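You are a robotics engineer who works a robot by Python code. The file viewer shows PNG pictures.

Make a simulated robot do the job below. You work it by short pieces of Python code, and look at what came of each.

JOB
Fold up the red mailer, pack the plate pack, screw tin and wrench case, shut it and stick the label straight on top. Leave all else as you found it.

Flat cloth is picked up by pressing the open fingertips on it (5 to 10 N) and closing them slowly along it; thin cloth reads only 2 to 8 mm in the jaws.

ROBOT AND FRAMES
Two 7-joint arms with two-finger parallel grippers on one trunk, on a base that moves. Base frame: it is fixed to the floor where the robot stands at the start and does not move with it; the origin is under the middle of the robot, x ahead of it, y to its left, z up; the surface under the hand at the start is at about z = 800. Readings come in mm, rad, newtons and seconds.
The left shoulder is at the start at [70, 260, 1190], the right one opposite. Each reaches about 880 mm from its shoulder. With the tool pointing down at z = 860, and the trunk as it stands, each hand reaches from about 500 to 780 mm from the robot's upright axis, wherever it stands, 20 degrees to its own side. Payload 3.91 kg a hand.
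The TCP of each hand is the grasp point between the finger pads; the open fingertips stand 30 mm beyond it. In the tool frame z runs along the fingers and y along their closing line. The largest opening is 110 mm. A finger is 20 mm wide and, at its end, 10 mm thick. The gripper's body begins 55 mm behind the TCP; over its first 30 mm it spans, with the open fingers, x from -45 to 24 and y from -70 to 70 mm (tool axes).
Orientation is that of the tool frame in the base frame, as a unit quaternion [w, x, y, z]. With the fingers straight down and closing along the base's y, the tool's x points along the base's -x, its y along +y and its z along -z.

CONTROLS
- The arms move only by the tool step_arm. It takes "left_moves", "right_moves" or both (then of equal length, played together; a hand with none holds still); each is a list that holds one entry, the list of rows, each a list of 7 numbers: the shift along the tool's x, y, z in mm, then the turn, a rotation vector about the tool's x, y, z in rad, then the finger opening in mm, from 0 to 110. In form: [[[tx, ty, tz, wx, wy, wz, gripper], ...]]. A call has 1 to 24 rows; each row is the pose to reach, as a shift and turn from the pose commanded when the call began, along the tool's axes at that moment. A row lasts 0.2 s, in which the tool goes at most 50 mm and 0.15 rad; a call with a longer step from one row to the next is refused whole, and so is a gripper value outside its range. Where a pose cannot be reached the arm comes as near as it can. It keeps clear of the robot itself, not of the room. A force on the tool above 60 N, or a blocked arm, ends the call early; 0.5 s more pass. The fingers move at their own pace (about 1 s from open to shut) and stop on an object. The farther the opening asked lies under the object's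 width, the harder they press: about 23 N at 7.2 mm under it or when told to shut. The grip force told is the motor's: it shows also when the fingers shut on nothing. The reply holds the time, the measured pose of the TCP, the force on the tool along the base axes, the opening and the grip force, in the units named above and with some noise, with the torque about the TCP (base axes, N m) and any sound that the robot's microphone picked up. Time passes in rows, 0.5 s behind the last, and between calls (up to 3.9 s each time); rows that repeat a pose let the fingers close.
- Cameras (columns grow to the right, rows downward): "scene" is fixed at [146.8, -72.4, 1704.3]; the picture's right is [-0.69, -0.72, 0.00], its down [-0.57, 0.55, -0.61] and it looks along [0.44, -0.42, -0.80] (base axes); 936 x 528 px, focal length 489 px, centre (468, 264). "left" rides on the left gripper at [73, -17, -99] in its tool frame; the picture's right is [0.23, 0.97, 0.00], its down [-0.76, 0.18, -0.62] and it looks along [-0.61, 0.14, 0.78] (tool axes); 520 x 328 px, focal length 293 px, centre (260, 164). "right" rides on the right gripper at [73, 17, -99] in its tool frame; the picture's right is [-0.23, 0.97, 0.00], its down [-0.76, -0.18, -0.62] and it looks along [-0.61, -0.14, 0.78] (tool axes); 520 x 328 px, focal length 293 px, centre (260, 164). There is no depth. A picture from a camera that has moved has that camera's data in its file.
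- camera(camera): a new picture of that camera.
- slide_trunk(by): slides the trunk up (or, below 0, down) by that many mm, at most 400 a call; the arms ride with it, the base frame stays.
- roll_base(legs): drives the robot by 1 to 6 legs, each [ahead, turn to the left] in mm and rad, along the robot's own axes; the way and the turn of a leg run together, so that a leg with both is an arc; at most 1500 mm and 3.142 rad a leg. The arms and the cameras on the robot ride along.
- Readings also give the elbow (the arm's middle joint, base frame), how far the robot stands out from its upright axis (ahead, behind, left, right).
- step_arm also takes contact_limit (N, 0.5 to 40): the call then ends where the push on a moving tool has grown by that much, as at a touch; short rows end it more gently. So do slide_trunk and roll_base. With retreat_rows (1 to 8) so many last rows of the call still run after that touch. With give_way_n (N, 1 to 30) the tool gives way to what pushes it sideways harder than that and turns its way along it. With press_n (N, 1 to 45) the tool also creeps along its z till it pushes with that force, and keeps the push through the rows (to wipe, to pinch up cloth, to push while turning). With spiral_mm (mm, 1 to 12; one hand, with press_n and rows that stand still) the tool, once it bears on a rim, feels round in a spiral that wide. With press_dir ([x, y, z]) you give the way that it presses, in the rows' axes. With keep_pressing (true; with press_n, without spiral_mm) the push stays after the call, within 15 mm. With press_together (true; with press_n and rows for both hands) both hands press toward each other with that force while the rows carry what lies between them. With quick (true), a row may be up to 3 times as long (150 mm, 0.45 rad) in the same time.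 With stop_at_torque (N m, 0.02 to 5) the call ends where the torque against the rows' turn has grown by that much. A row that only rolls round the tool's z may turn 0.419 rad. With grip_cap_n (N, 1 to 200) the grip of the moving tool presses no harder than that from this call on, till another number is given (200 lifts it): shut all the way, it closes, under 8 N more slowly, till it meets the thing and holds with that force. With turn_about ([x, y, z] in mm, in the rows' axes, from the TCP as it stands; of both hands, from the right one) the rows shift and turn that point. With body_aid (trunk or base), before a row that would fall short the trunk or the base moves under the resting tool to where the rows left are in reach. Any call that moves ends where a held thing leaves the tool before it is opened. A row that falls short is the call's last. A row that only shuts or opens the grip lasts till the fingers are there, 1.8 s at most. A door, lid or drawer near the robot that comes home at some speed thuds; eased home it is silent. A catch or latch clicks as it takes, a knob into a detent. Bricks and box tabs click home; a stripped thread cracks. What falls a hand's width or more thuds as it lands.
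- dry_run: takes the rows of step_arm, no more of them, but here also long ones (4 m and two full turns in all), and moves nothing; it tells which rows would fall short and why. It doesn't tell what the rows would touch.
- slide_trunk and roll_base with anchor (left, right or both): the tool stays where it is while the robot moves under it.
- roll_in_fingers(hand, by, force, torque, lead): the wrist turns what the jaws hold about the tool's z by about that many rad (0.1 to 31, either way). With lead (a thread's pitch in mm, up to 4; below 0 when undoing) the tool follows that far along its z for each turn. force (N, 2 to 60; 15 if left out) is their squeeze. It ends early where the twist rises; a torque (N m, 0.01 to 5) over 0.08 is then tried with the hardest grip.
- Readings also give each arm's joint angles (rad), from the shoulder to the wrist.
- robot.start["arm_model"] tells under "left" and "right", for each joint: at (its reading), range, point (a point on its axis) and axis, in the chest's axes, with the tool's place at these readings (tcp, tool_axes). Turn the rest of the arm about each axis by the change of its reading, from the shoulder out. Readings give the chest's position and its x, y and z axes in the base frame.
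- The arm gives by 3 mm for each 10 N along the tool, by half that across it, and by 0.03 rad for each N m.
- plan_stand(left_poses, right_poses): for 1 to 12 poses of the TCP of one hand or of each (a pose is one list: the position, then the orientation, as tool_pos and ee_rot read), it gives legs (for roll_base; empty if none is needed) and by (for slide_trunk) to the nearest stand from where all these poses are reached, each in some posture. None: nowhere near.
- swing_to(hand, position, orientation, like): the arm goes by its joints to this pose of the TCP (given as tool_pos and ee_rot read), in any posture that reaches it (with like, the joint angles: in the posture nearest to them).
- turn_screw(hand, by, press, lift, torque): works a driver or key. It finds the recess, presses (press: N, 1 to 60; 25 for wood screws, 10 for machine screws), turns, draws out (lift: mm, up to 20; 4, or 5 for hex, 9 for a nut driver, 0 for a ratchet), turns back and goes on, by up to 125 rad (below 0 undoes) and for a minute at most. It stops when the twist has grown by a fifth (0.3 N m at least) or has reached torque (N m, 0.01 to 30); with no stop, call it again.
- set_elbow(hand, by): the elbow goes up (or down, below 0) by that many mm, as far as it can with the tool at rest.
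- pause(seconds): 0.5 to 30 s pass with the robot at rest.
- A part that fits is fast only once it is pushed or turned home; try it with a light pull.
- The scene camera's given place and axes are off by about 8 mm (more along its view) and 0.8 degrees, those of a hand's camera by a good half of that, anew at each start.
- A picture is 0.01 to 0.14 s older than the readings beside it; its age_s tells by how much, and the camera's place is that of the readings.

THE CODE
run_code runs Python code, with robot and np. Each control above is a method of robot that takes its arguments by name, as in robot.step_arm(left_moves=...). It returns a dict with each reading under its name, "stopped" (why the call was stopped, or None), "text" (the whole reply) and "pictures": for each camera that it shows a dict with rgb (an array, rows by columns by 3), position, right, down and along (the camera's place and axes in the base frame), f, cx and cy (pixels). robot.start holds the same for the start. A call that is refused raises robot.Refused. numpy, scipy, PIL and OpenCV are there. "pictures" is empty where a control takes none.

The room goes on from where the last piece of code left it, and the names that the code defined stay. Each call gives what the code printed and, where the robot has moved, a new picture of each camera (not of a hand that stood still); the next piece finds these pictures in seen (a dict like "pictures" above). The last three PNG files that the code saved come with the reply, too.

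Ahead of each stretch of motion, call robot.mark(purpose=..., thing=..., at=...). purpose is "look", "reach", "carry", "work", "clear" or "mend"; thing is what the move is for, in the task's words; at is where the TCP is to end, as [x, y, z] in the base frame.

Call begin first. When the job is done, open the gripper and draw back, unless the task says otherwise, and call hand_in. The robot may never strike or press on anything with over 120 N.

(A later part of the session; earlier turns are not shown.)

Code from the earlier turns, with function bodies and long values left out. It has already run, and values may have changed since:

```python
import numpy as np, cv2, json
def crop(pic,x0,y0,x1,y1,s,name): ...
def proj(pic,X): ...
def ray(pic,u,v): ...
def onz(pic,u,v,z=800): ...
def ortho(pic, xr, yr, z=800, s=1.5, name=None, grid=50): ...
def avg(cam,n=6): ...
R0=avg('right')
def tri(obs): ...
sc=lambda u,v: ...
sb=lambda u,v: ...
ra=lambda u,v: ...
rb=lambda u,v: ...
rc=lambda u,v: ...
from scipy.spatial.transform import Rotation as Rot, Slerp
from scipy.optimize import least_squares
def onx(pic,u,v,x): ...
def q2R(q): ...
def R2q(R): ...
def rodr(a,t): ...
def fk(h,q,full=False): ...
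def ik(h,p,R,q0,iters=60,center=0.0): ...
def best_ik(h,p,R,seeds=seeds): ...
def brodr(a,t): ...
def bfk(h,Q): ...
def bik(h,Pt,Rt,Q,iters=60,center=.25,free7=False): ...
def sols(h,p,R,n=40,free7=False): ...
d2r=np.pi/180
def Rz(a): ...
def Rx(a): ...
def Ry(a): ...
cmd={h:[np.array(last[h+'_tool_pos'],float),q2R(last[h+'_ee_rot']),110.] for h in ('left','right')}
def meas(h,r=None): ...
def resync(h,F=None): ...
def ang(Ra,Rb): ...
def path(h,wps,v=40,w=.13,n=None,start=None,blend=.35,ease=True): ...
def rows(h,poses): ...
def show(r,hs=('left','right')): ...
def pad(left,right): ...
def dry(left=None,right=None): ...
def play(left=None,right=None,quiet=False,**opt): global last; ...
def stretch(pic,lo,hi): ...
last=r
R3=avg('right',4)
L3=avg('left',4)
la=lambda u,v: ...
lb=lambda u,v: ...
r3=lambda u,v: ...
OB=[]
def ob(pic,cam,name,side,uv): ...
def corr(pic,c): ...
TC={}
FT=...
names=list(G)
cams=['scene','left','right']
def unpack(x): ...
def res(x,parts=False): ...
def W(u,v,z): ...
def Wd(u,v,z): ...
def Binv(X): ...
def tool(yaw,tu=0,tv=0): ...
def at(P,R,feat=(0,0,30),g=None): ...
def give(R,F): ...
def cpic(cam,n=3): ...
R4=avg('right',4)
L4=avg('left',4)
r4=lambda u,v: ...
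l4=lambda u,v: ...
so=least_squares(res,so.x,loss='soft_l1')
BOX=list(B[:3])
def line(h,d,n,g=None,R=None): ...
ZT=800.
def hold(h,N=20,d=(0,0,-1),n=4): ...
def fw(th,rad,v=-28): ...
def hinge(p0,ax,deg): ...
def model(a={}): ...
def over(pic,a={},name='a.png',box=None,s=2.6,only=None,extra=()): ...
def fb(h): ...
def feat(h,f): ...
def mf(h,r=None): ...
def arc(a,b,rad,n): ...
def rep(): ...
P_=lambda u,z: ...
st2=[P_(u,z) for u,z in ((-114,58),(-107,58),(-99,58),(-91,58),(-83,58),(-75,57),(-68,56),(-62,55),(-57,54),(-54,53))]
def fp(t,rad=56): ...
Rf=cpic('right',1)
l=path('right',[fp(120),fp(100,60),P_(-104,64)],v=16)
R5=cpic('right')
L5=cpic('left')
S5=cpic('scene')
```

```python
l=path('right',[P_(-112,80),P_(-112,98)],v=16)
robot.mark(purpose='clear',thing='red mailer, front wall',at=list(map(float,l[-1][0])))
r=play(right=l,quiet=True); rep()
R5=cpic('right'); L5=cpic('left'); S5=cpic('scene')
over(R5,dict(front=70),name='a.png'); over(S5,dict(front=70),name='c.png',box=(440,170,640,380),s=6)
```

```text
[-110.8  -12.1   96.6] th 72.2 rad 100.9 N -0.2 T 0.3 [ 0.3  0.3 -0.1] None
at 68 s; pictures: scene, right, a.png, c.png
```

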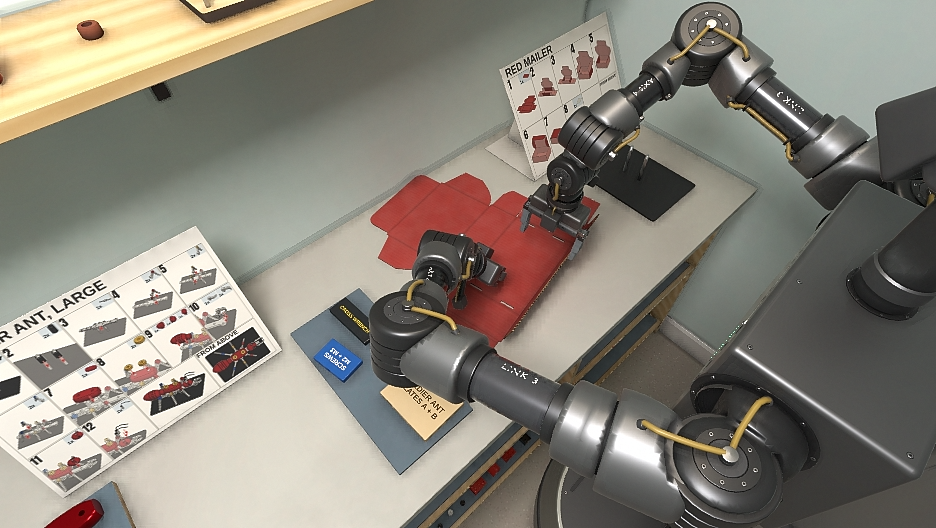

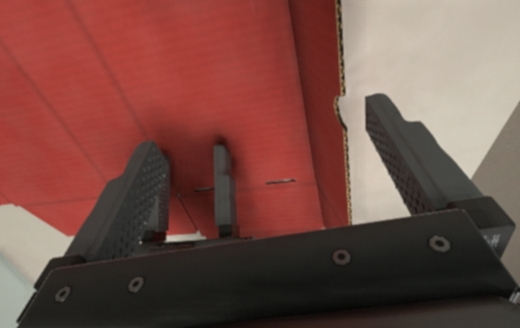

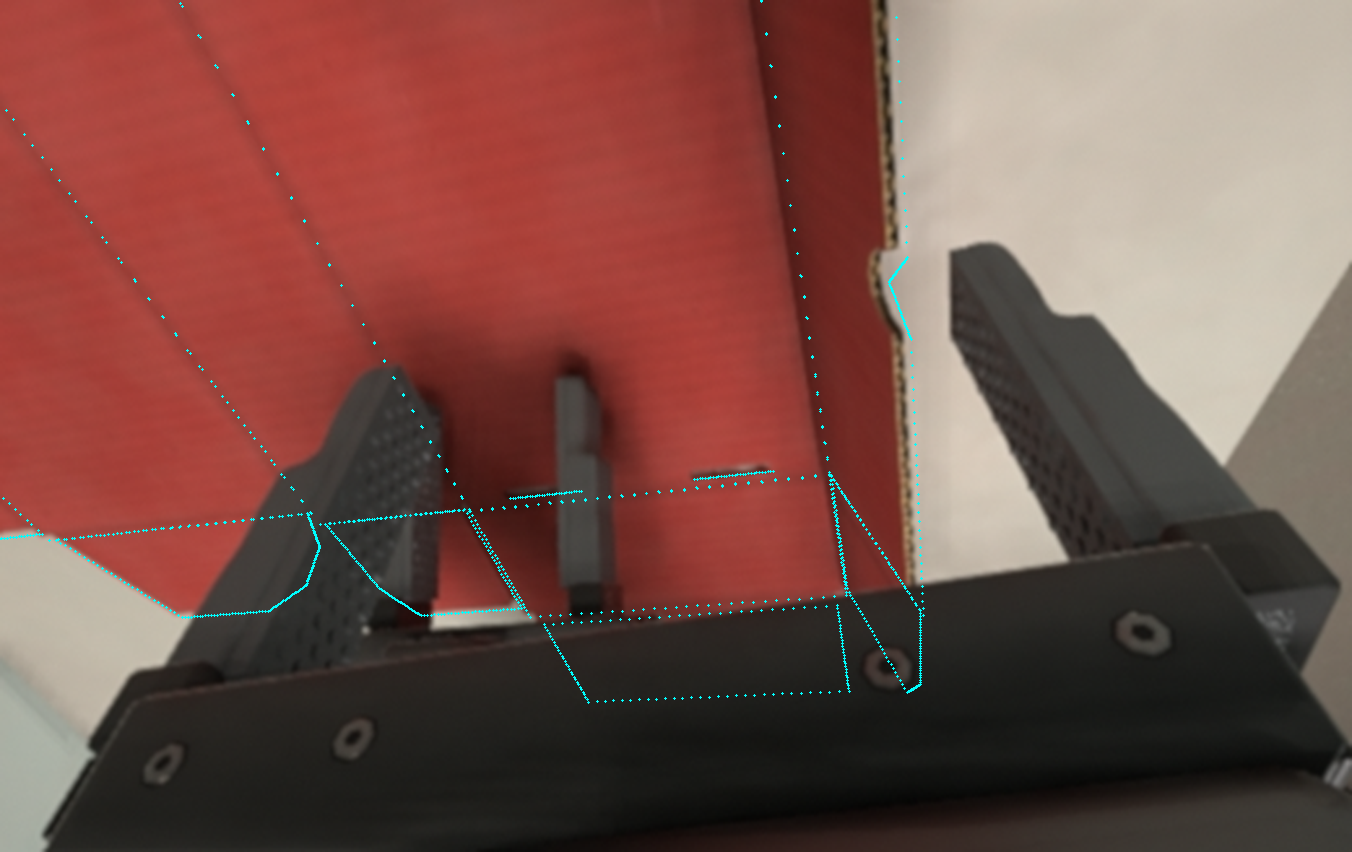

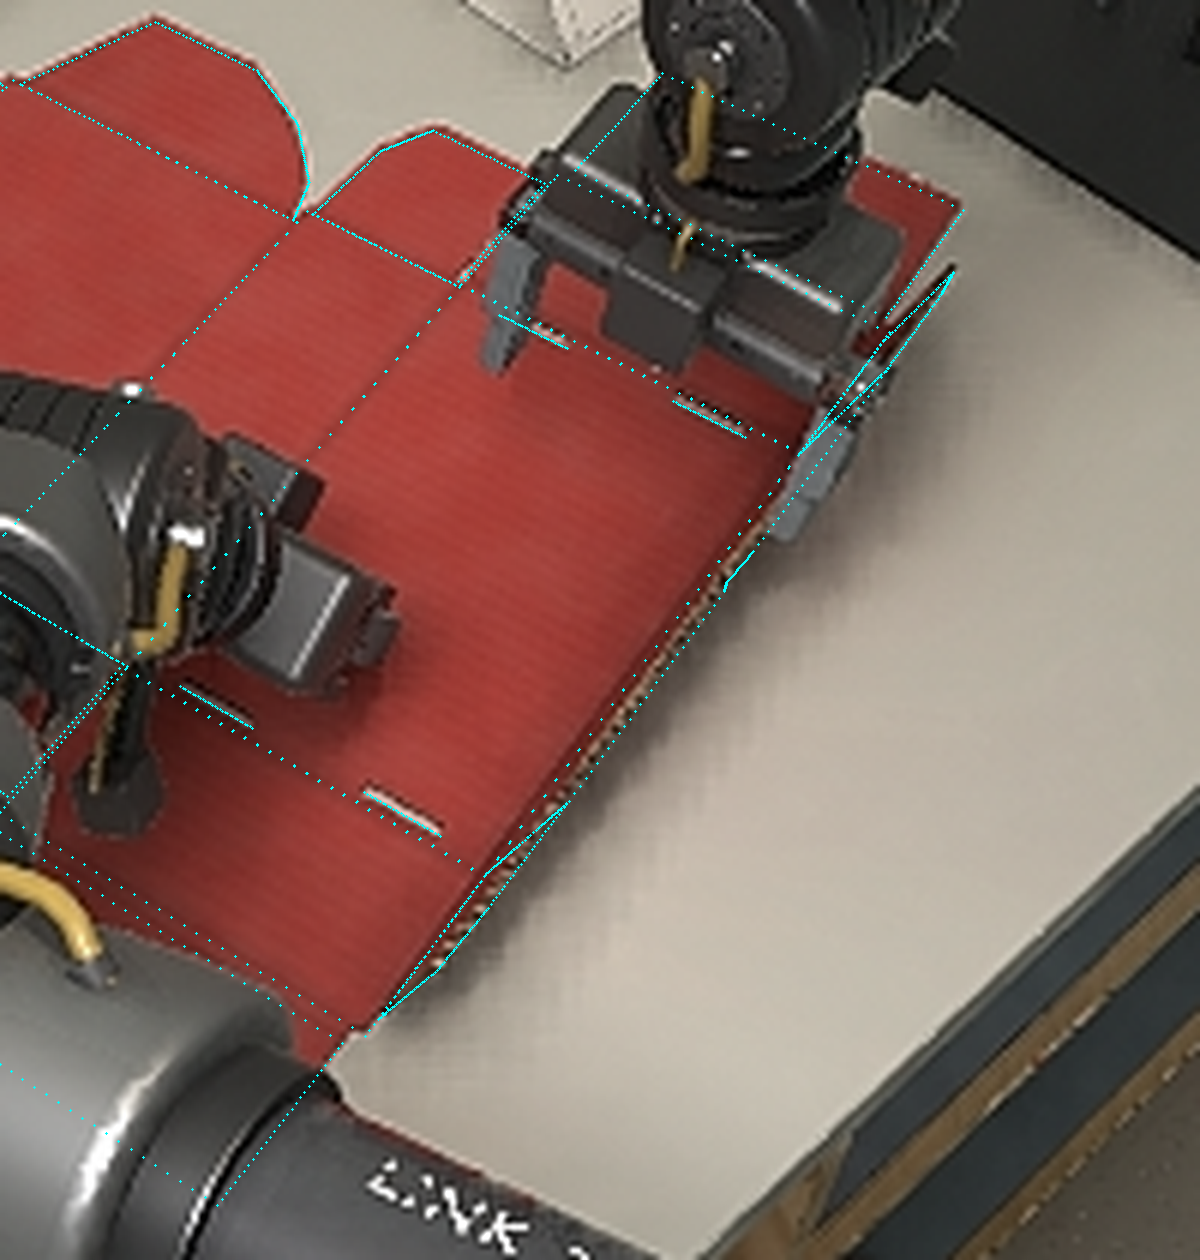

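```python
def corr(pic,c):
    M=np.c_[pic['right'],pic['down'],pic['along']]; U,_,Vt=np.linalg.svd(M); M=U@Vt
    p=dict(pic); p['position']=pic['position']+M@c[3:6]; M=M@Rot.from_rotvec(c[:3]).as_matrix()
    p['right'],p['down'],p['along']=M.T
    if len(c)>6: p['f']=pic['f']*(1+c[6]); p['cx']=pic['cx']+c[7]; p['cy']=pic['cy']+c[8]
    return p
for h,sg in (('left',-1),('right',1)):
    al=np.array([-.608,-sg*.1415,.781]); ri=np.array([-sg*.228,.9737,0]); ri-=al*(ri@al); ri/=np.linalg.norm(ri)
    TC[h].update(position=np.array([73,sg*17.2,-99.]),along=al/np.linalg.norm(al),right=ri,down=np.cross(al,ri))
views=[R0,L3,R3,L4,R4]; vid={id(v):i for i,v in enumerate(views)}
def unpack2(x): return {c:x[9*i:9*i+9] for i,c in enumerate(cams)},x[27:31],x[31:61].reshape(5,6),x[61:64],{n:x[64+2*i:66+2*i] for i,n in enumerate(names)}
def res2(x,parts=False):
    C,B,Vv,Fg,Gp=unpack2(x); out=[]; cc={}
    for pic,cam,n,s,uv in OB:
        if id(pic) not in cc:
            c=C[cam].copy()
            if id(pic) in vid: c[:6]+=Vv[vid[id(pic)]]
            cc[id(pic)]=corr(pic,c)
        X=np.r_[B[:2],B[3]]+Rz(B[2])@np.r_[Gp[n][0],s*Gp[n][1],0]
        out.append((proj(cc[id(pic)],X)-uv)/.4)
    f=[(proj(corr(TC[h],C[h]),np.array(X)*[1+Fg[0]/10,1+Fg[1]/55,1+Fg[2]/30])-uv)/.5 for h,X,uv in FT]
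    if parts: return np.array(out)*.4,np.array(f)*.5
    pr=[C['scene'][:3]/.01,C['scene'][3:6]/8]+[C[h][:3]/.006 for h in cams[1:]]+[C[h][3:6]/3.5 for h in cams[1:]]+[C[h][6:]/[.015,1.5,1.5] for h in cams]
    return np.concatenate(out+f+pr+[(Vv[:,:3]/.003).ravel(),(Vv[:,3:]/1.).ravel(),Fg/[1,.5,.7],[(Gp['cB'][0]+Gp['cF'][0])*10],[(B[3]-802)/.5]])
x2=np.r_[np.zeros(27),557,-633,11,802,np.zeros(33),so.x[22:]]
so2=least_squares(res2,x2,loss='soft_l1'); CAL2,B2,Vv,Fg,Gp2=unpack2(so2.x)
np.set_printoptions(suppress=True,linewidth=160)
print({k:v.round(4) for k,v in CAL2.items()},B2,Vv.round(3),Fg,sep='\n'); print({k:v.round(1).tolist() for k,v in Gp2.items()})
e,f=res2(so2.x,True); print(np.sqrt((e**2).mean()),f.round(1).tolist())
```

```text
{'scene': array([ 0.0008, -0.0092, -0.0047,  8.2938,  6.2872, -1.7605, -0.0107,  0.2134, -0.0062]), 'left': array([-0.0042, -0.0028,  0.0033,  2.8169, -0.0774, -5.9279,  0.0033,  0.6081, -1.0143]), 'right': array([ 0.0028, -0.0001, -0.0006,  0.6044, -5.7577, -7.0922, -0.0035, -0.1626,  0.1302])}
[ 557.07952964 -633.0534646    10.7120233   801.7765509 ]
[[-0.    -0.001  0.001 -0.16   1.225 -0.084]
 [ 0.    -0.002  0.    -0.437  0.349  0.265]
 [-0.001 -0.001  0.    -1.272  0.285  0.058]
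 [-0.001 -0.001  0.    -0.808 -0.567 -1.173]
 [-0.     0.     0.     0.048  0.139 -0.145]]
[-0.58604958  0.23121372 -0.59976925]
{'cB': [80.6, 121.4], 'cF': [-80.6, 121.1], 'sFf': [-57.7, 116.9], 'sFb': [-25.2, 116.3], 'sBf': [25.7, 116.5], 'sBb': [58.3, 116.7], 'fT': [-155.9, 120.1], 'eF1': [-138.7, 193.9], 'eF2': [-150.6, 169.8], 'sideF': [-79.8, 201.0], 'sideB': [80.5, 200.8], 'innF': [-73.0, 283.0], 'bT': [161.1, 156.3], 'eB1': [138.9, 194.2], 'eB2': [150.9, 170.4], 'w1': [224.2, 180.3], 'w2': [280.7, 180.3], 'wr': [287.5, 46.9], 'lidC': [310.4, 112.4], 'lidH': [158.2, 112.9], 'notch': [-155.8, 10.5]}
0.29977948217321077 [[0.2, -0.1], [-0.1, 0.1], [-0.1, 0.2], [0.2, -0.2], [0.1, -0.2], [-0.1, -0.2], [0.2, -0.2], [-0.0, 0.5]]
at 68 s; pictures: none, as the robot has not moved
```

```python
CAL=CAL2
from scipy.ndimage import map_coordinates
def model(a={}):
    g=lambda k:a.get(k,0); T=2.
    f=lambda pts:np.array([[u,v,T] for u,v in pts],float)
    out={}; out['base']=f([(-79.5,-121.5),(79.5,-121.5),(79.5,121.5),(-79.5,121.5)])
    F=hinge((-79.5,0,T),(0,1,0),g('front')); Bk=hinge((79.5,0,T),(0,-1,0),g('back'))
    out['front']=F(f([(-79.5,-120),(-156,-120),(-156,-10.5),(-146,0),(-156,10.5),(-156,120),(-79.5,120)]))
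    out['back']=Bk(f([(79.5,-120),(157.5,-120),(157.5,120),(79.5,120)]))
    Ld=lambda X:Bk(hinge((157.5,0,T),(0,-1,0),g('lid'))(X))
    out['lid']=Ld(f([(157.5,-112.5),(310.4,-112.5),(310.4,112.5),(157.5,112.5)]))
    out['tuck']=Ld(hinge((310.4,0,T),(0,-1,0),g('tuck'))(f([(310.4,-107),(366,-107),(377,-102),(381,-91),(381,91),(377,102),(366,107),(310.4,107)])))
    for s,n in ((1,'L'),(-1,'R')):
        out['eF'+n]=F(hinge((0,s*120,T),(s,0,0),g('eF'+n))(f([(-82,s*120),(-82,s*194),(-139,s*194),(-151,s*170),(-153.5,s*120)])))
        out['eB'+n]=Bk(hinge((0,s*120,T),(s,0,0),g('eB'+n))(f([(82,s*120),(82,s*194),(139,s*194),(151,s*170),(153.5,s*120)])))
        out['w'+n]=Ld(hinge((0,s*112.5,T),(s,0,0),g('w'+n))(f([(159,s*112.5),(168,s*135),(192,s*162),(224.2,s*180.3),(280.7,s*180.3),(306,s*112.5)])))
        Sd=hinge((0,s*121.5,T),(s,0,0),g('s'+n)); S2_=hinge((0,s*200.5,T),(s,0,0),g('i'+n)/2); S3_=hinge((0,s*207.5,T),(s,0,0),g('i'+n)/2)
        out['s'+n]=Sd(f([(-80,s*121.5),(-80,s*200.8),(80,s*200.8),(80,s*121.5)]))
        out['i'+n]=Sd(S2_(S3_(f([(-75,s*207.5),(-73,s*283),(73,s*283),(75,s*207.5)]))))
        out['sl1'+n]=f([(-58,s*116.6),(-25.5,s*116.6)]); out['sl2'+n]=f([(58,s*116.6),(25.5,s*116.6)])
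    return out
def redness(pic):
    x=pic['rgb'].astype(float); return (x[...,0]-x[...,1])
def fit(pics,a,free,panels=None,rng_=(6,3,2),pose=True,verbose=True):
    """align the silhouette (red against pale table) of the model with the pictures"""
    global BOX
    a=dict(a); x=np.array(list(BOX)+[a.get(k,0) for k in free],float); x00=x.copy()
    def samples(x):
        m=model({**a,**dict(zip(free,x[3:]))}); A_=[];B_=[];C_=[]
        for k,pl_ in m.items():
            if k.startswith('sl') or (panels and k not in panels): continue
            for i in range(len(pl_)):
                p,q=pl_[i],pl_[(i+1)%len(pl_)]; n=int(np.linalg.norm(q-p)/6+.01)
                for t in (np.arange(n)+.5)/max(n,1): A_.append(p+(q-p)*t); B_.append(q-p); C_.append(pl_.mean(0))
        R=Rz(x[2]); o=np.r_[x[:2],ZT]
        return np.array(A_)@R.T+o,np.array(B_)@R.T,np.array(C_)@R.T+o
    for rg in rng_:
        A_,B_,C_=samples(x); M=[]
        for pic in pics:
            red=redness(pic); gr=pic['rgb'][...,1].astype(float)
            uv=proj(pic,A_); t=proj(pic,A_+B_*.01)-uv; t/=np.linalg.norm(t,axis=1)[:,None]+1e-9; n=np.c_[-t[:,1],t[:,0]]
            n*=np.sign(((uv-proj(pic,A_+(C_-A_)*.05))*n).sum(1))[:,None]
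            k=rg*(1 if pic['f']>400 else 2.5); ss=np.arange(-k-2,k+2.01,.25); H,Wd_=red.shape
            for i in np.where((uv[:,0]>k+3)&(uv[:,0]<Wd_-k-3)&(uv[:,1]>k+3)&(uv[:,1]<H-k-3)&((A_-pic['position'])@pic['along']>20))[0]:
                q=uv[i]+ss[:,None]*n[i]-.5; r_=map_coordinates(red,q.T[::-1],order=1); g_=map_coordinates(gr,q.T[::-1],order=1)
                if r_[:4].mean()>45 and r_[-4:].mean()<22 and g_[-4:].mean()>110:
                    mid=(g_[:4].mean()+g_[-4:].mean())/2; j=np.where(g_>mid)[0][0]
                    if j>0: M.append((pic,i,n[i],uv[i]+n[i]*(ss[j-1]+.25*(mid-g_[j-1])/(g_[j]-g_[j-1]))))
        def rs(x):
            A_,_,_=samples(x); pr={id(p):proj(p,A_) for p in pics}
            return np.r_[[(pr[id(p)][i]-q)@n for p,i,n,q in M],(x-x00)[:3]*(.02 if pose else 100),(x-x00)[3:]*.02]
        s_=least_squares(rs,x,loss='cauchy',f_scale=.7,diff_step=None,x_scale=1); x=s_.x
    BOX=list(x[:3]); a.update(zip(free,x[3:]))
    if verbose: print('fit',np.round(BOX,1),{k:round(v,1) for k,v in a.items()},'n',[sum(m[0] is p for m in M) for p in pics],'med',np.median(np.abs(s_.fun[:len(M)])).round(2))
    return a
R5=cpic('right'); L5=cpic('left'); S5=cpic('scene')
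ANG=fit([S5],dict(front=73),['front']); ANG=fit([S5,R5,L5],ANG,['front'])
over(R5,ANG,name='a.png'); over(S5,ANG,name='c.png',box=(360,160,640,380),s=5)
```

```text
fit [ 559.8 -633.6   11.5] {'front': np.float64(62.5)} n [157] med 0.28
fit [ 560.  -634.6   11.6] {'front': np.float64(59.9)} n [161, 22, 73] med 0.4
at 68 s; pictures: a.png, c.png
```

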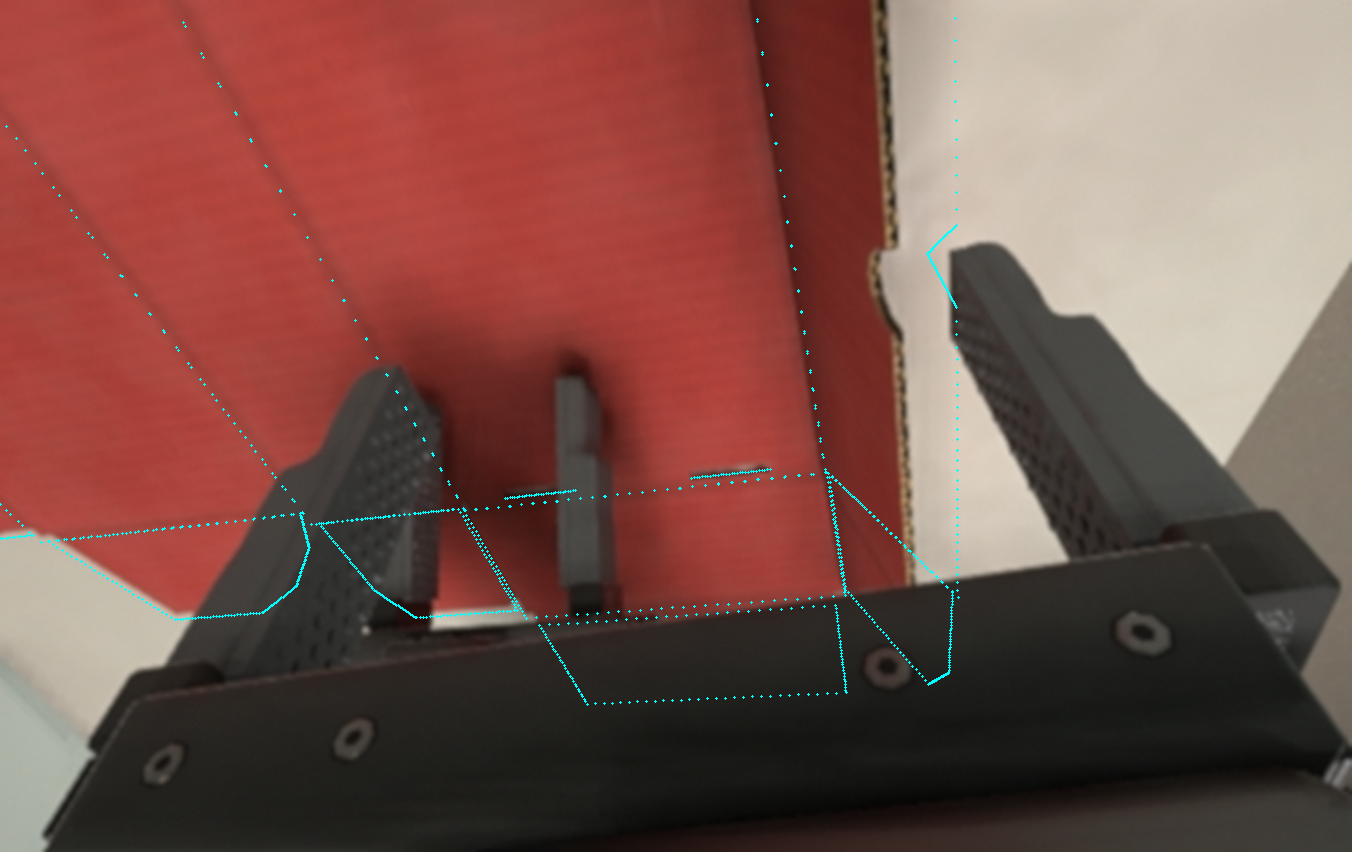

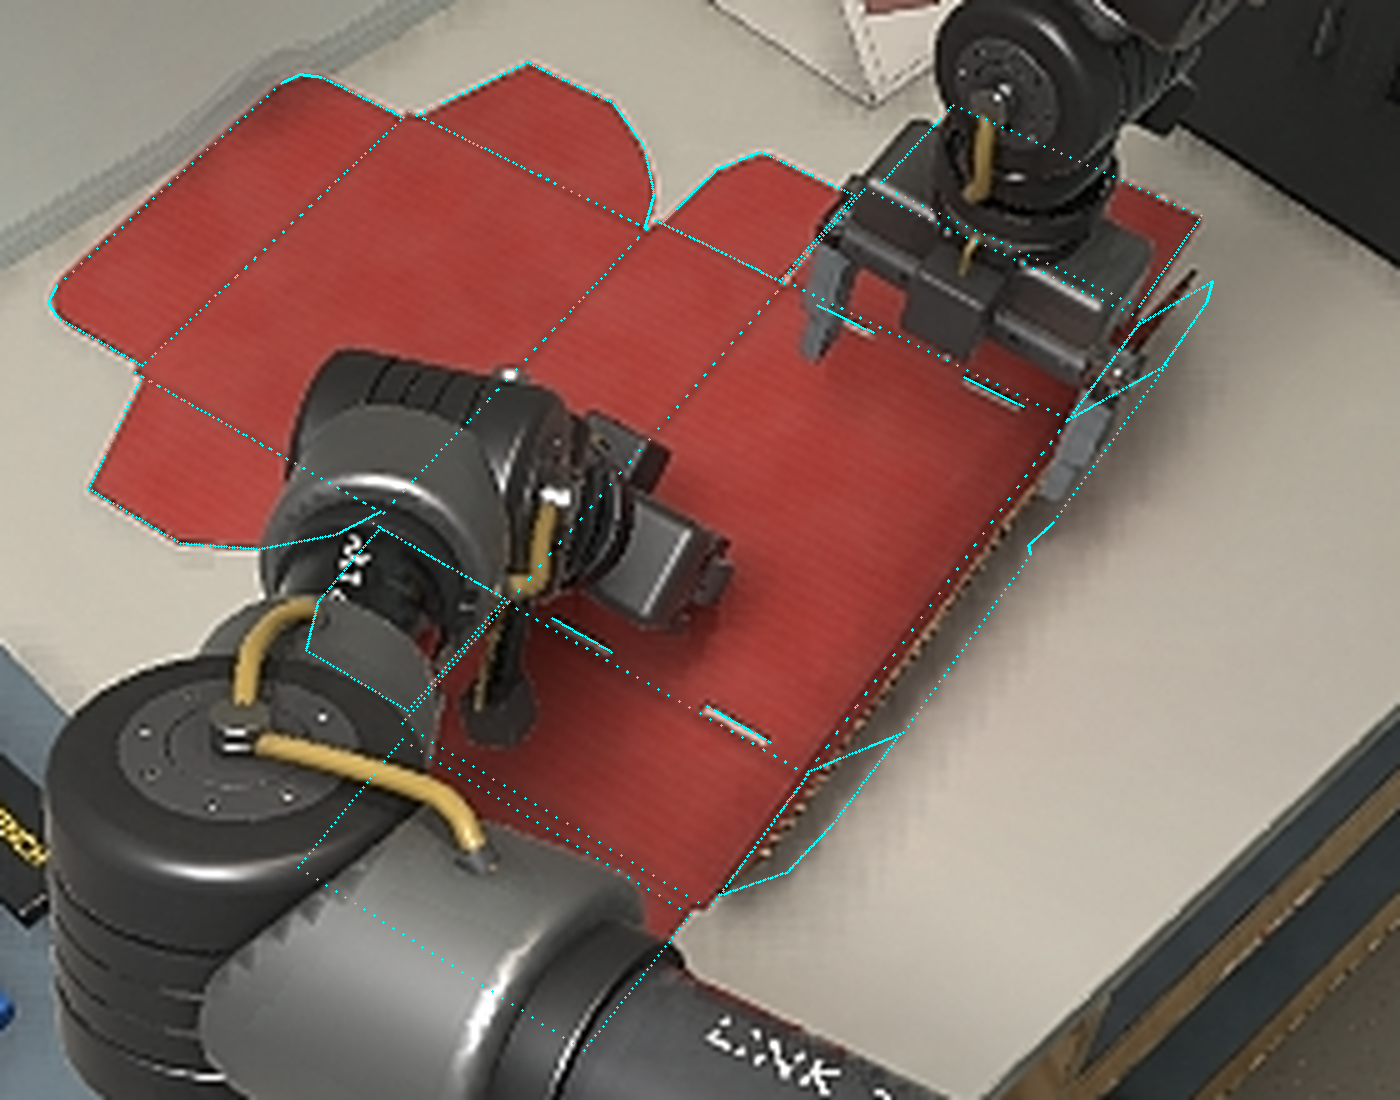

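```python
ANG=dict(front=72.5)
def wallpt(th,rad,v,off=-1): return W(-79.5-rad*np.cos(th*d2r)+off*np.sin(th*d2r),v,2+rad*np.sin(th*d2r)+off*np.cos(th*d2r))
Rp=tool(90,0,-17.5)
prA=path('right',[at(wallpt(72.5,98,25),Rp,g=40),at(wallpt(72.5,44,35),Rp,g=34)],v=22)
B0=list(BOX); B1=[485.,-645.,0.]
def frame(B): return Rz(B[2]),np.r_[B[:2],ZT]
def carry(pose,Ba,Bb,lift=0):
    Ra,oa=frame(Ba); Rb,ob_=frame(Bb); p=Ra.T@(pose[0]-oa); R=Ra.T@pose[1]
    ax=np.array([378,182,0.]); ax/=np.linalg.norm(ax); Q=Rot.from_rotvec(ax*lift*d2r).as_matrix(); c=np.array([0,-282,0.])
    return [Rb@(Q@(p-c)+c)+ob_,Rb@Q@R,0]
mix=lambda a,b,s:[x+(y-x)*s for x,y in zip(a,b)]
prB=path('right',[carry(prA[-1],B0,mix(B0,B1,s),l) for s,l in ((.1,3),(.6,8),(1,14))],start=[prA[-1][0],prA[-1][1],0],v=16,w=.06)
print(prB[-1][0],len(prB))
BOX=list(B1)
def hook(th,yw,v=160,rad=165): return list(at(W(79.5+rad*np.cos(th*d2r),v,2+rad*np.sin(th*d2r)),Rz(yw)@tool(90,-70),(0,0,10),0))
pre=list(at(W(235,275,62),Rz(15)@tool(90,-70),(0,0,10),0))
ins=path('left',[at(W(240,215,36),pre[1],(0,0,10),0),hook(10.5,15)],start=pre,v=15)
arcL=[hook(t,max(0,15*(1-(t-10)/70))) for t in np.linspace(10.5,143,20)]
BOX=list(B0)
resync('left',last['left_force'])
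plA=path('left',[(cmd['left'][0]+[0,20,60],tool(265,-35),30),(np.array([640,-400,950]),tool(180,-45),0),pre])
print(len(plA),len(prA)); dry(plA,prA); dry(plA+ins,prA+prB); dry(plA[::3]+ins[::3]+arcL,None);
```

```text
[ 394.13387806 -634.59040406  950.003563  ] 9
28 8
DRY every row is in reach
DRY every row is in reach
DRY left hand would fall short: row 13, 14, 15, 16, 17, 18, 19, 20, 21, 22, 23, 24 (row 13: the arm is stretched; short by 5.0 mm and 2.094 rad; another posture of the arm reaches the last pose; with body_aid the robot looks for a place from which the rows are in reach)
at 68 s; pictures: scene
```

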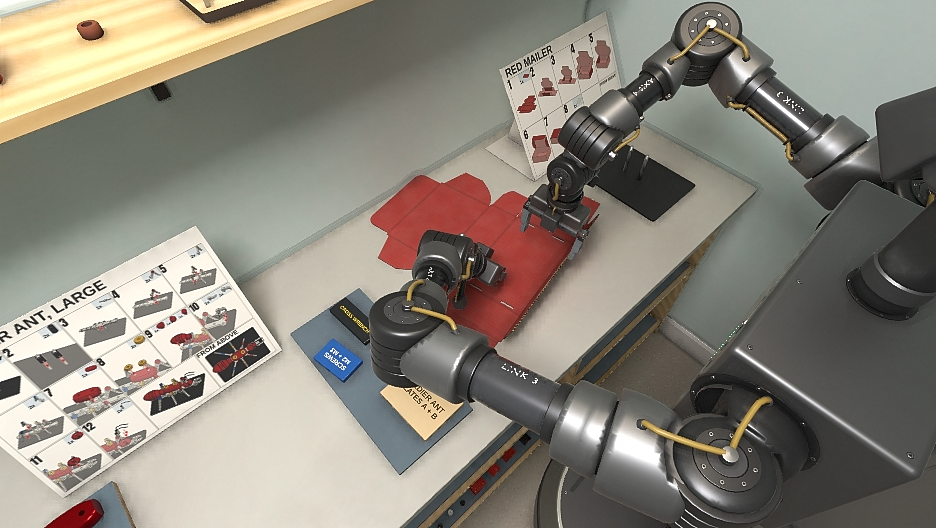

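```python
def rows(h,poses):
    p0,R0,_=cmd[h]; out=[]; prev=np.zeros(3)
    for p,R,g in poses:
        w=Rot.from_matrix(R0.T@R).as_rotvec(); n=np.linalg.norm(w)
        if n>1.5:
            w2=w*(n-2*np.pi)/n
            if np.linalg.norm(w2-prev)<np.linalg.norm(w-prev): w=w2
        prev=w; out.append([*map(float,R0.T@(p-p0)),*map(float,w),float(np.clip(g,0,110))])
    return [out]
dry(plA[::3]+ins[::3]+arcL,None)
def track(h,poses,q=None,cz=None):
    q=np.array(last[h+'_joint angles']) if q is None else q
    cp=np.array(last['chest position']); CA=np.array(last['chest axes']).T; out=[]
    if cz: cp[2]=cz
    for p,R,g in poses:
        Q,mg,pts_=bik(h,(CA.T@(p-cp))[None],(CA.T@R)[None],q[None],iters=14,center=.1); q=Q[0]; out.append((q,mg[0],pts_[0]@CA.T+cp))
    return out
for q,mg,pp in track('left',plA+ins+arcL)[::4]: print(q.round(2),round(mg,2),pp[3].round(),pp[4].round(),pp[5].round())
```

```text
DRY every row is in reach
[ 1.45  0.34 -1.9   1.42 -0.59  0.13  1.27] 0.67 [ 418. -223. 1139.] [ 544. -400. 1053.] [ 562. -441.  989.]
[ 1.59  0.45 -1.92  1.52 -0.6   0.19  0.95] 0.65 [ 408. -183. 1187.] [ 544. -357. 1111.] [ 568. -396. 1048.]
[ 1.64  0.55 -1.97  1.5  -0.52  0.3   0.41] 0.59 [ 393. -151. 1202.] [ 550. -305. 1123.] [ 583. -342. 1064.]
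[ 1.68  0.61 -2.02  1.41 -0.47  0.48 -0.14] 0.54 [ 381. -131. 1214.] [ 562. -256. 1136.] [ 604. -288. 1079.]
[ 1.63  0.64 -2.04  1.33 -0.33  0.53 -0.65] 0.52 [ 375. -120. 1196.] [ 566. -223. 1109.] [ 615. -254. 1057.]
[ 1.5   0.63 -2.03  1.18 -0.12  0.61 -1.14] 0.54 [ 374. -122. 1155.] [ 570. -198. 1052.] [ 626. -229. 1008.]
[ 1.34  0.54 -1.99  0.85  0.11  0.86 -1.55] 0.58 [ 381. -152. 1101.] [ 585. -180.  988.] [ 652. -202.  957.]
[ 1.21  0.4  -1.9   0.48  0.19  1.13 -1.76] 0.44 [ 390. -203. 1057.] [ 598. -185.  953.] [ 672. -193.  929.]
[ 1.18  0.3  -1.86  0.42  0.13  1.09 -1.82] 0.38 [ 395. -238. 1044.] [ 604. -229.  938.] [ 675. -238.  910.]
[ 1.17  0.22 -1.84  0.41  0.07  1.03 -1.86] 0.37 [ 399. -268. 1039.] [ 608. -275.  933.] [ 678. -289.  902.]
[ 1.22  0.27 -1.85  0.56  0.04  0.96 -1.88] 0.52 [ 403. -251. 1056.] [ 611. -282.  953.] [ 678. -302.  920.]
[ 1.38  0.46 -1.88  1.01 -0.03  0.83 -1.88] 0.68 [ 398. -180. 1116.] [ 596. -263. 1022.] [ 656. -299.  988.]
[ 1.47  0.62 -1.89  1.36 -0.1   0.74 -1.91] 0.67 [ 377. -128. 1151.] [ 557. -251. 1064.] [ 607. -297. 1028.]
[ 1.48  0.77 -1.88  1.7  -0.13  0.56 -1.95] 0.68 [ 345.  -82. 1155.] [ 494. -241. 1069.] [ 533. -297. 1032.]
[ 1.38  0.86 -1.89  1.92 -0.12  0.4  -2.05] 0.59 [ 316.  -56. 1131.] [ 434. -235. 1036.] [ 460. -297.  999.]
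at 68 s; pictures: scene
```

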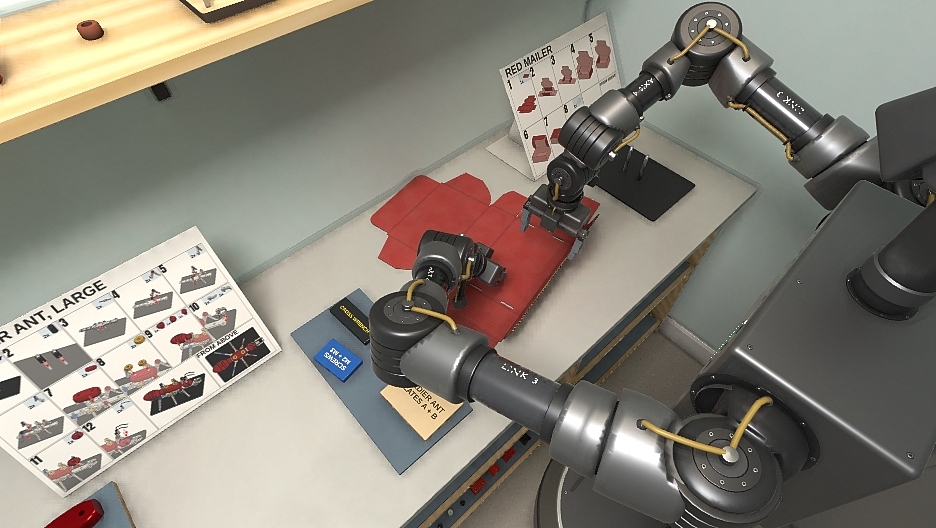

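```python
robot.mark(purpose='reach',thing='red mailer, front wall and lid',at=list(map(float,prA[-1][0])))
prA2=prA+[[prA[-1][0],prA[-1][1],g] for g in (20,8,0,0)]
r=play(plA,prA2)
```

```text
t 75.6 stopped: None
  left [ 716.4 -359.9  858.7] err [-1.2  1.  -6.7] 0.025 F [0.8, 0.4, 0.2] T [-0.02, 0.0, 0.0] gap 0.0 16.6 q [ 1.18  0.36 -1.97  0.37  0.38  1.18 -1.61]
  right [ 453.4 -621.8  869.8] err [ 1.  -0.8 -2.5] 0.01 F [-0.6, -0.5, 0.0] T [0.08, 0.0, 0.01] gap 2.8 23.2 q [ 1.75  0.02 -2.1   1.99 -1.06 -0.35  1.74]
   left joints allow a turn about the tool's z of : [1.571, -5.411]
   right joints allow a turn about the tool's z of : [1.222, -4.887]
at 76 s; pictures: scene, right, left
```

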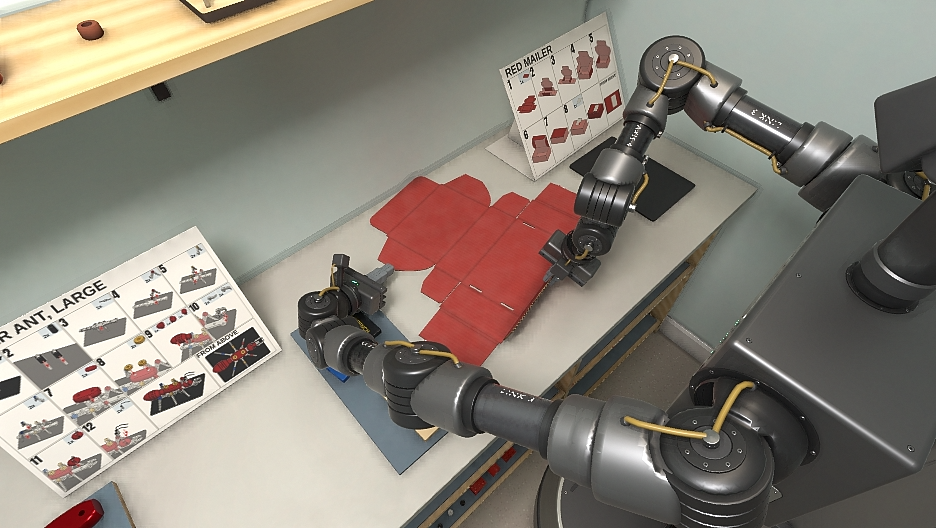

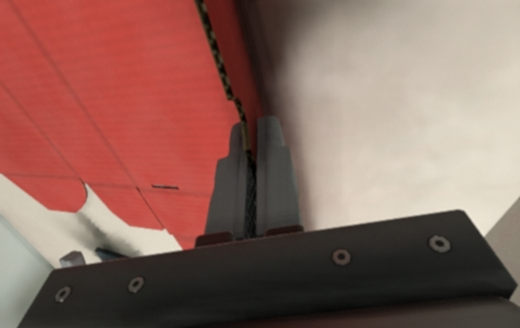

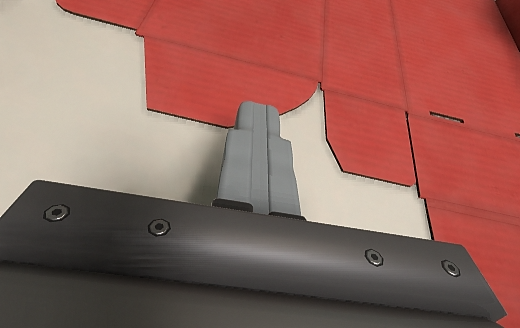

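```python
resync('left')
robot.mark(purpose='carry',thing='red mailer',at=list(map(float,prB[-1][0])))
r=play(right=prB)
BOX=list(B1)
L5=cpic('left'); S5=cpic('scene'); crop(L5,0,0,520,328,2.6,'a.png')
```

```text
t 77.7 stopped: None
  left [ 715.9 -360.7  859.7] err [-0.5 -0.8  1. ] 0.002 F [0.0, 0.6, -0.5] T [-0.01, 0.0, 0.0] gap 0.0 15.9 q [ 1.18  0.36 -1.97  0.38  0.38  1.17 -1.61]
  right [ 394.9 -635.5  948.2] err [ 0.8 -0.9 -1.8] 0.006 F [0.5, -1.5, -0.6] T [-0.15, -0.08, 0.0] gap 2.8 23.4 q [ 1.88  0.19 -1.94  2.3  -1.05 -0.25  2.09]
   right joints allow a turn about the tool's z of : [0.873, -5.061]
at 78 s; pictures: scene, right, a.png
```

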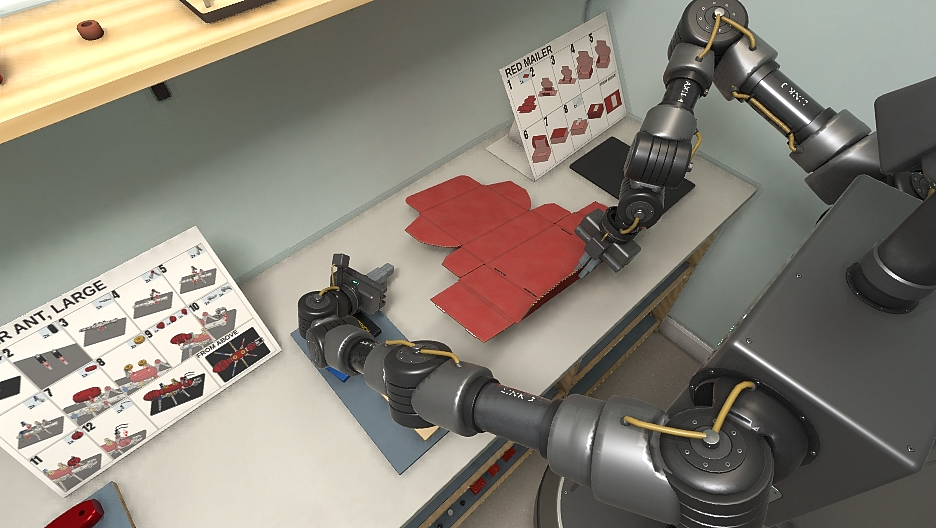

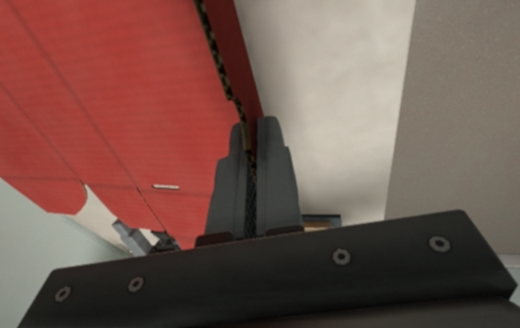

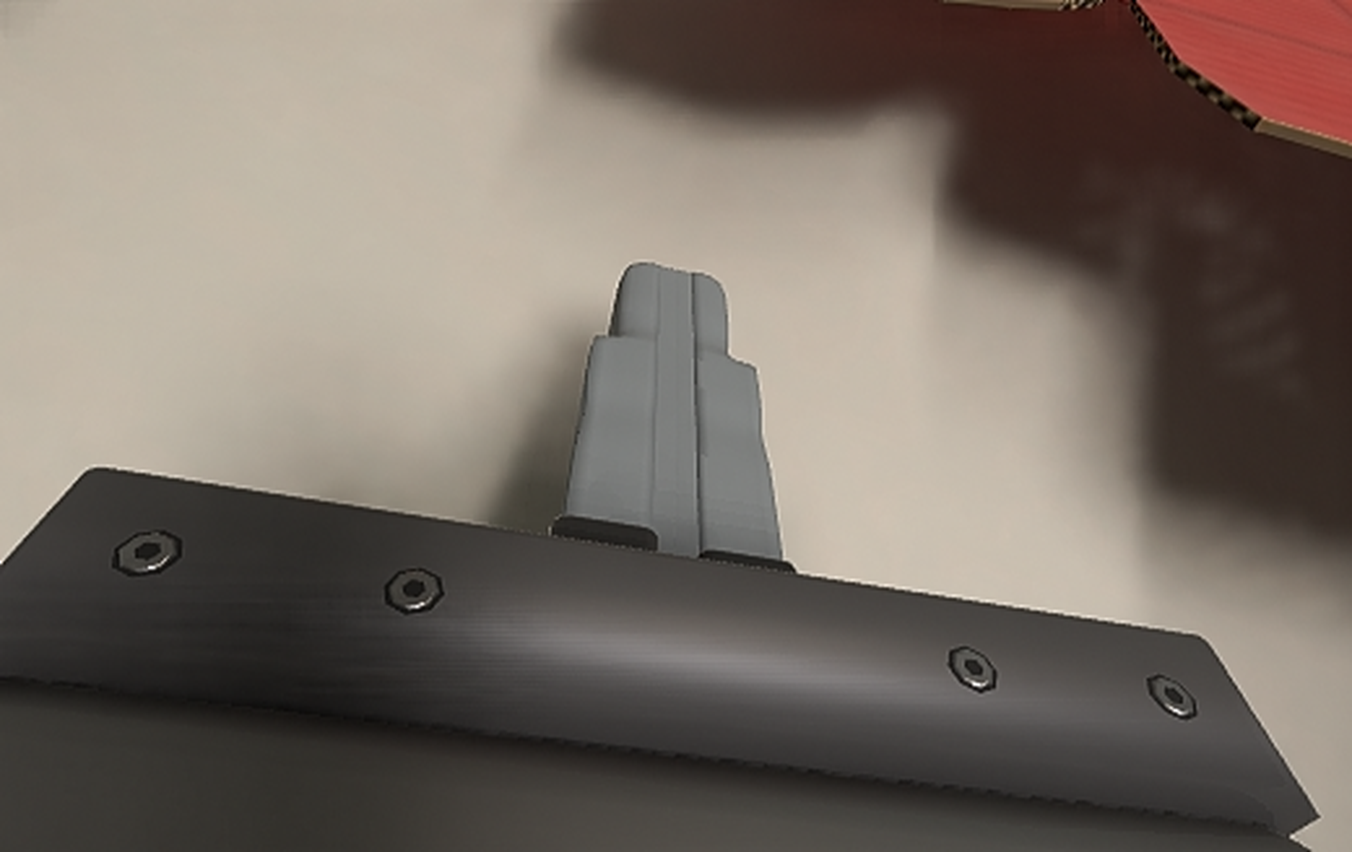

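```python
R5=cpic('right')
crop(S5,390,165,520,300,8,'a.png'); crop(R5,0,140,200,280,6,'b.png')
def planned(q,l=14):
    ax=np.array([378,182,0.]); ax/=np.linalg.norm(ax); Q=Rot.from_rotvec(ax*l*d2r).as_matrix(); c=np.array([0,-282,0.]); return W(*(Q@(np.array(q)-c)+c))
for q in ((224.2,180.3,2),(280.7,180.3,2),(139,194,2)):
    X=planned(q); print(Binv(X).round(),((proj(S5,X)-[390,165])*8).round(),((proj(R5,X)-[0,140])*6).round())
```

```text
[229. 171.  79.] [254. 605.] [429. 434.]
[285. 172.  73.] [127. 510.] [262. 414.]
[144. 184.  91.] [421. 778.] [751. 510.]
at 78 s; pictures: a.png, b.png
```

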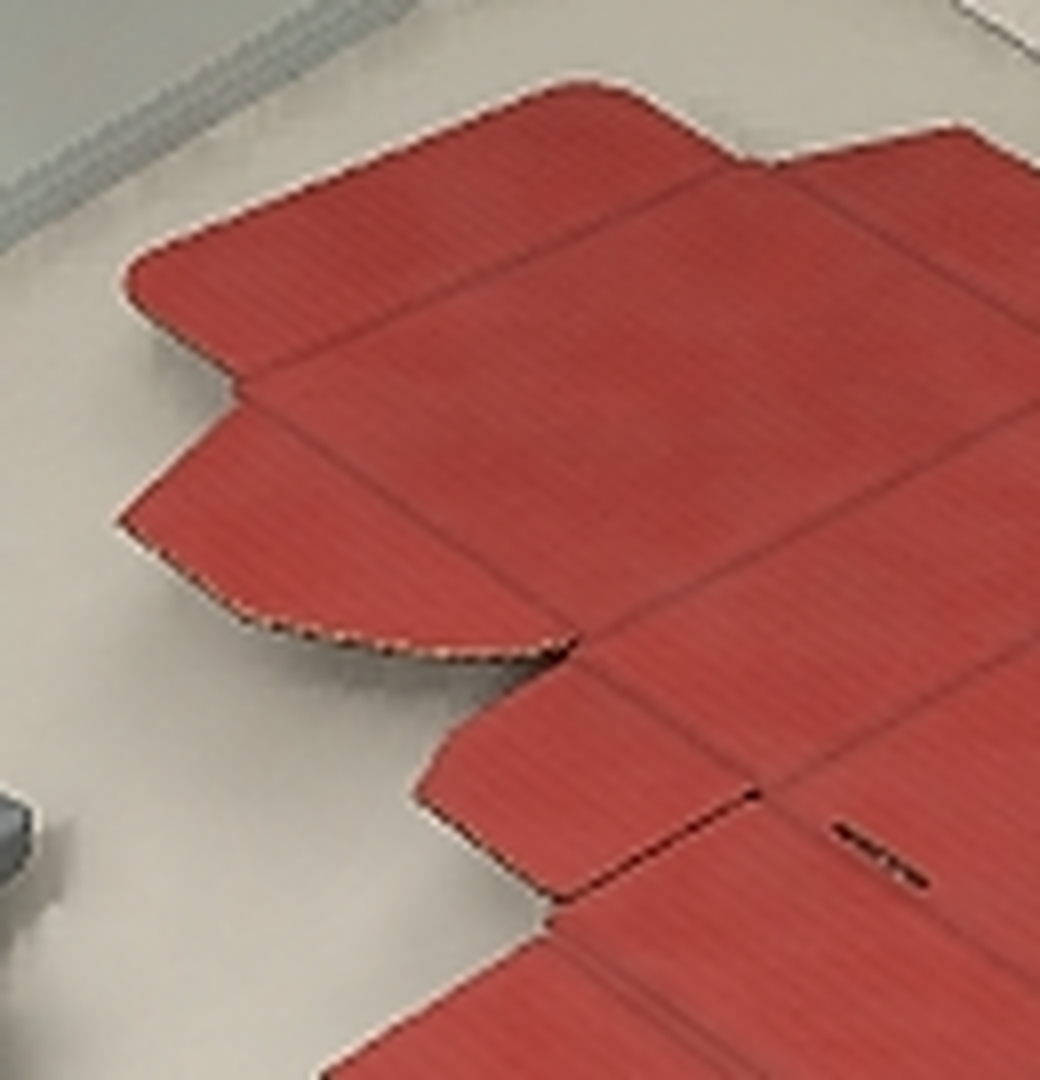

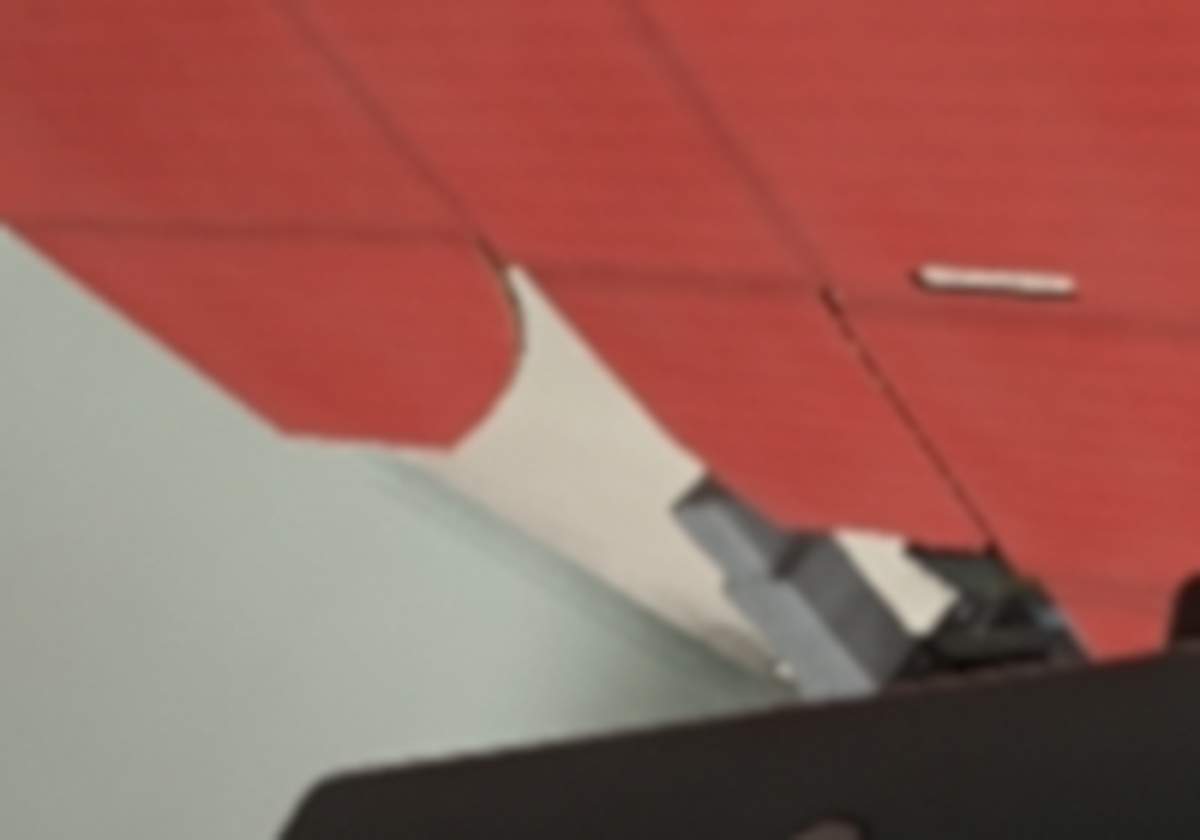

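```python
Rh=Rz(15)@tool(90,-70)
ins=path('left',[at(W(242,215,40),Rh,(0,0,10),0),at(W(249,155,36),Rh,(0,0,10),0)],v=22)
robot.mark(purpose='reach',thing='red mailer, lid',at=list(map(float,ins[-1][0])))
r=play(left=ins)
down=carry(prA[-1],B0,B1,0); down[0]=down[0]+[0,0,2]
prC=path('right',[carry(prA[-1],B0,B1,7),down],v=14,w=.06)
prC+=[[down[0],down[1],g] for g in (20,40)]
robot.mark(purpose='carry',thing='red mailer',at=list(map(float,down[0])))
r=play(right=prC)
```

```text
t 80.1 stopped: None
  left [ 732.2 -480.1  840.6] err [0.6 0.8 1.2] 0.005 F [0.7, -0.5, 0.8] T [0.01, 0.0, -0.01] gap 0.0 15.8 q [ 1.15  0.13 -1.88  0.26  0.18  1.07 -1.76]
  right [ 394.7 -635.4  947.9] err [ 0.6 -0.8 -2.1] 0.005 F [0.2, -1.7, -0.3] T [-0.11, -0.01, 0.04] gap 2.8 22.8 q [ 1.88  0.19 -1.94  2.3  -1.05 -0.25  2.09]
   left joints allow a turn about the tool's z of : [1.222, -5.061]
t 82.6 stopped: None
  left [ 732.  -479.9  840.7] err [0.4 1.  1.3] 0.005 F [0.8, -0.1, 0.0] T [0.02, 0.01, -0.05] gap 0.0 16.5 q [ 1.15  0.14 -1.88  0.27  0.18  1.06 -1.76]
  right [ 385.  -609.5  872.9] err [ 2.7  0.5 -1.4] 0.007 F [0.0, -0.6, 0.0] T [-0.02, -0.01, -0.01] gap 39.7 0.1 q [ 1.76 -0.15 -2.08  2.15 -1.21 -0.36  2.28]
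   left_mean force : [0.12, 0.0, -0.51]
   right_mean force : [-0.29, -0.17, 0.05]
   right joints allow a turn about the tool's z of : [0.698, -5.236]
at 83 s; pictures: scene, right, left
```

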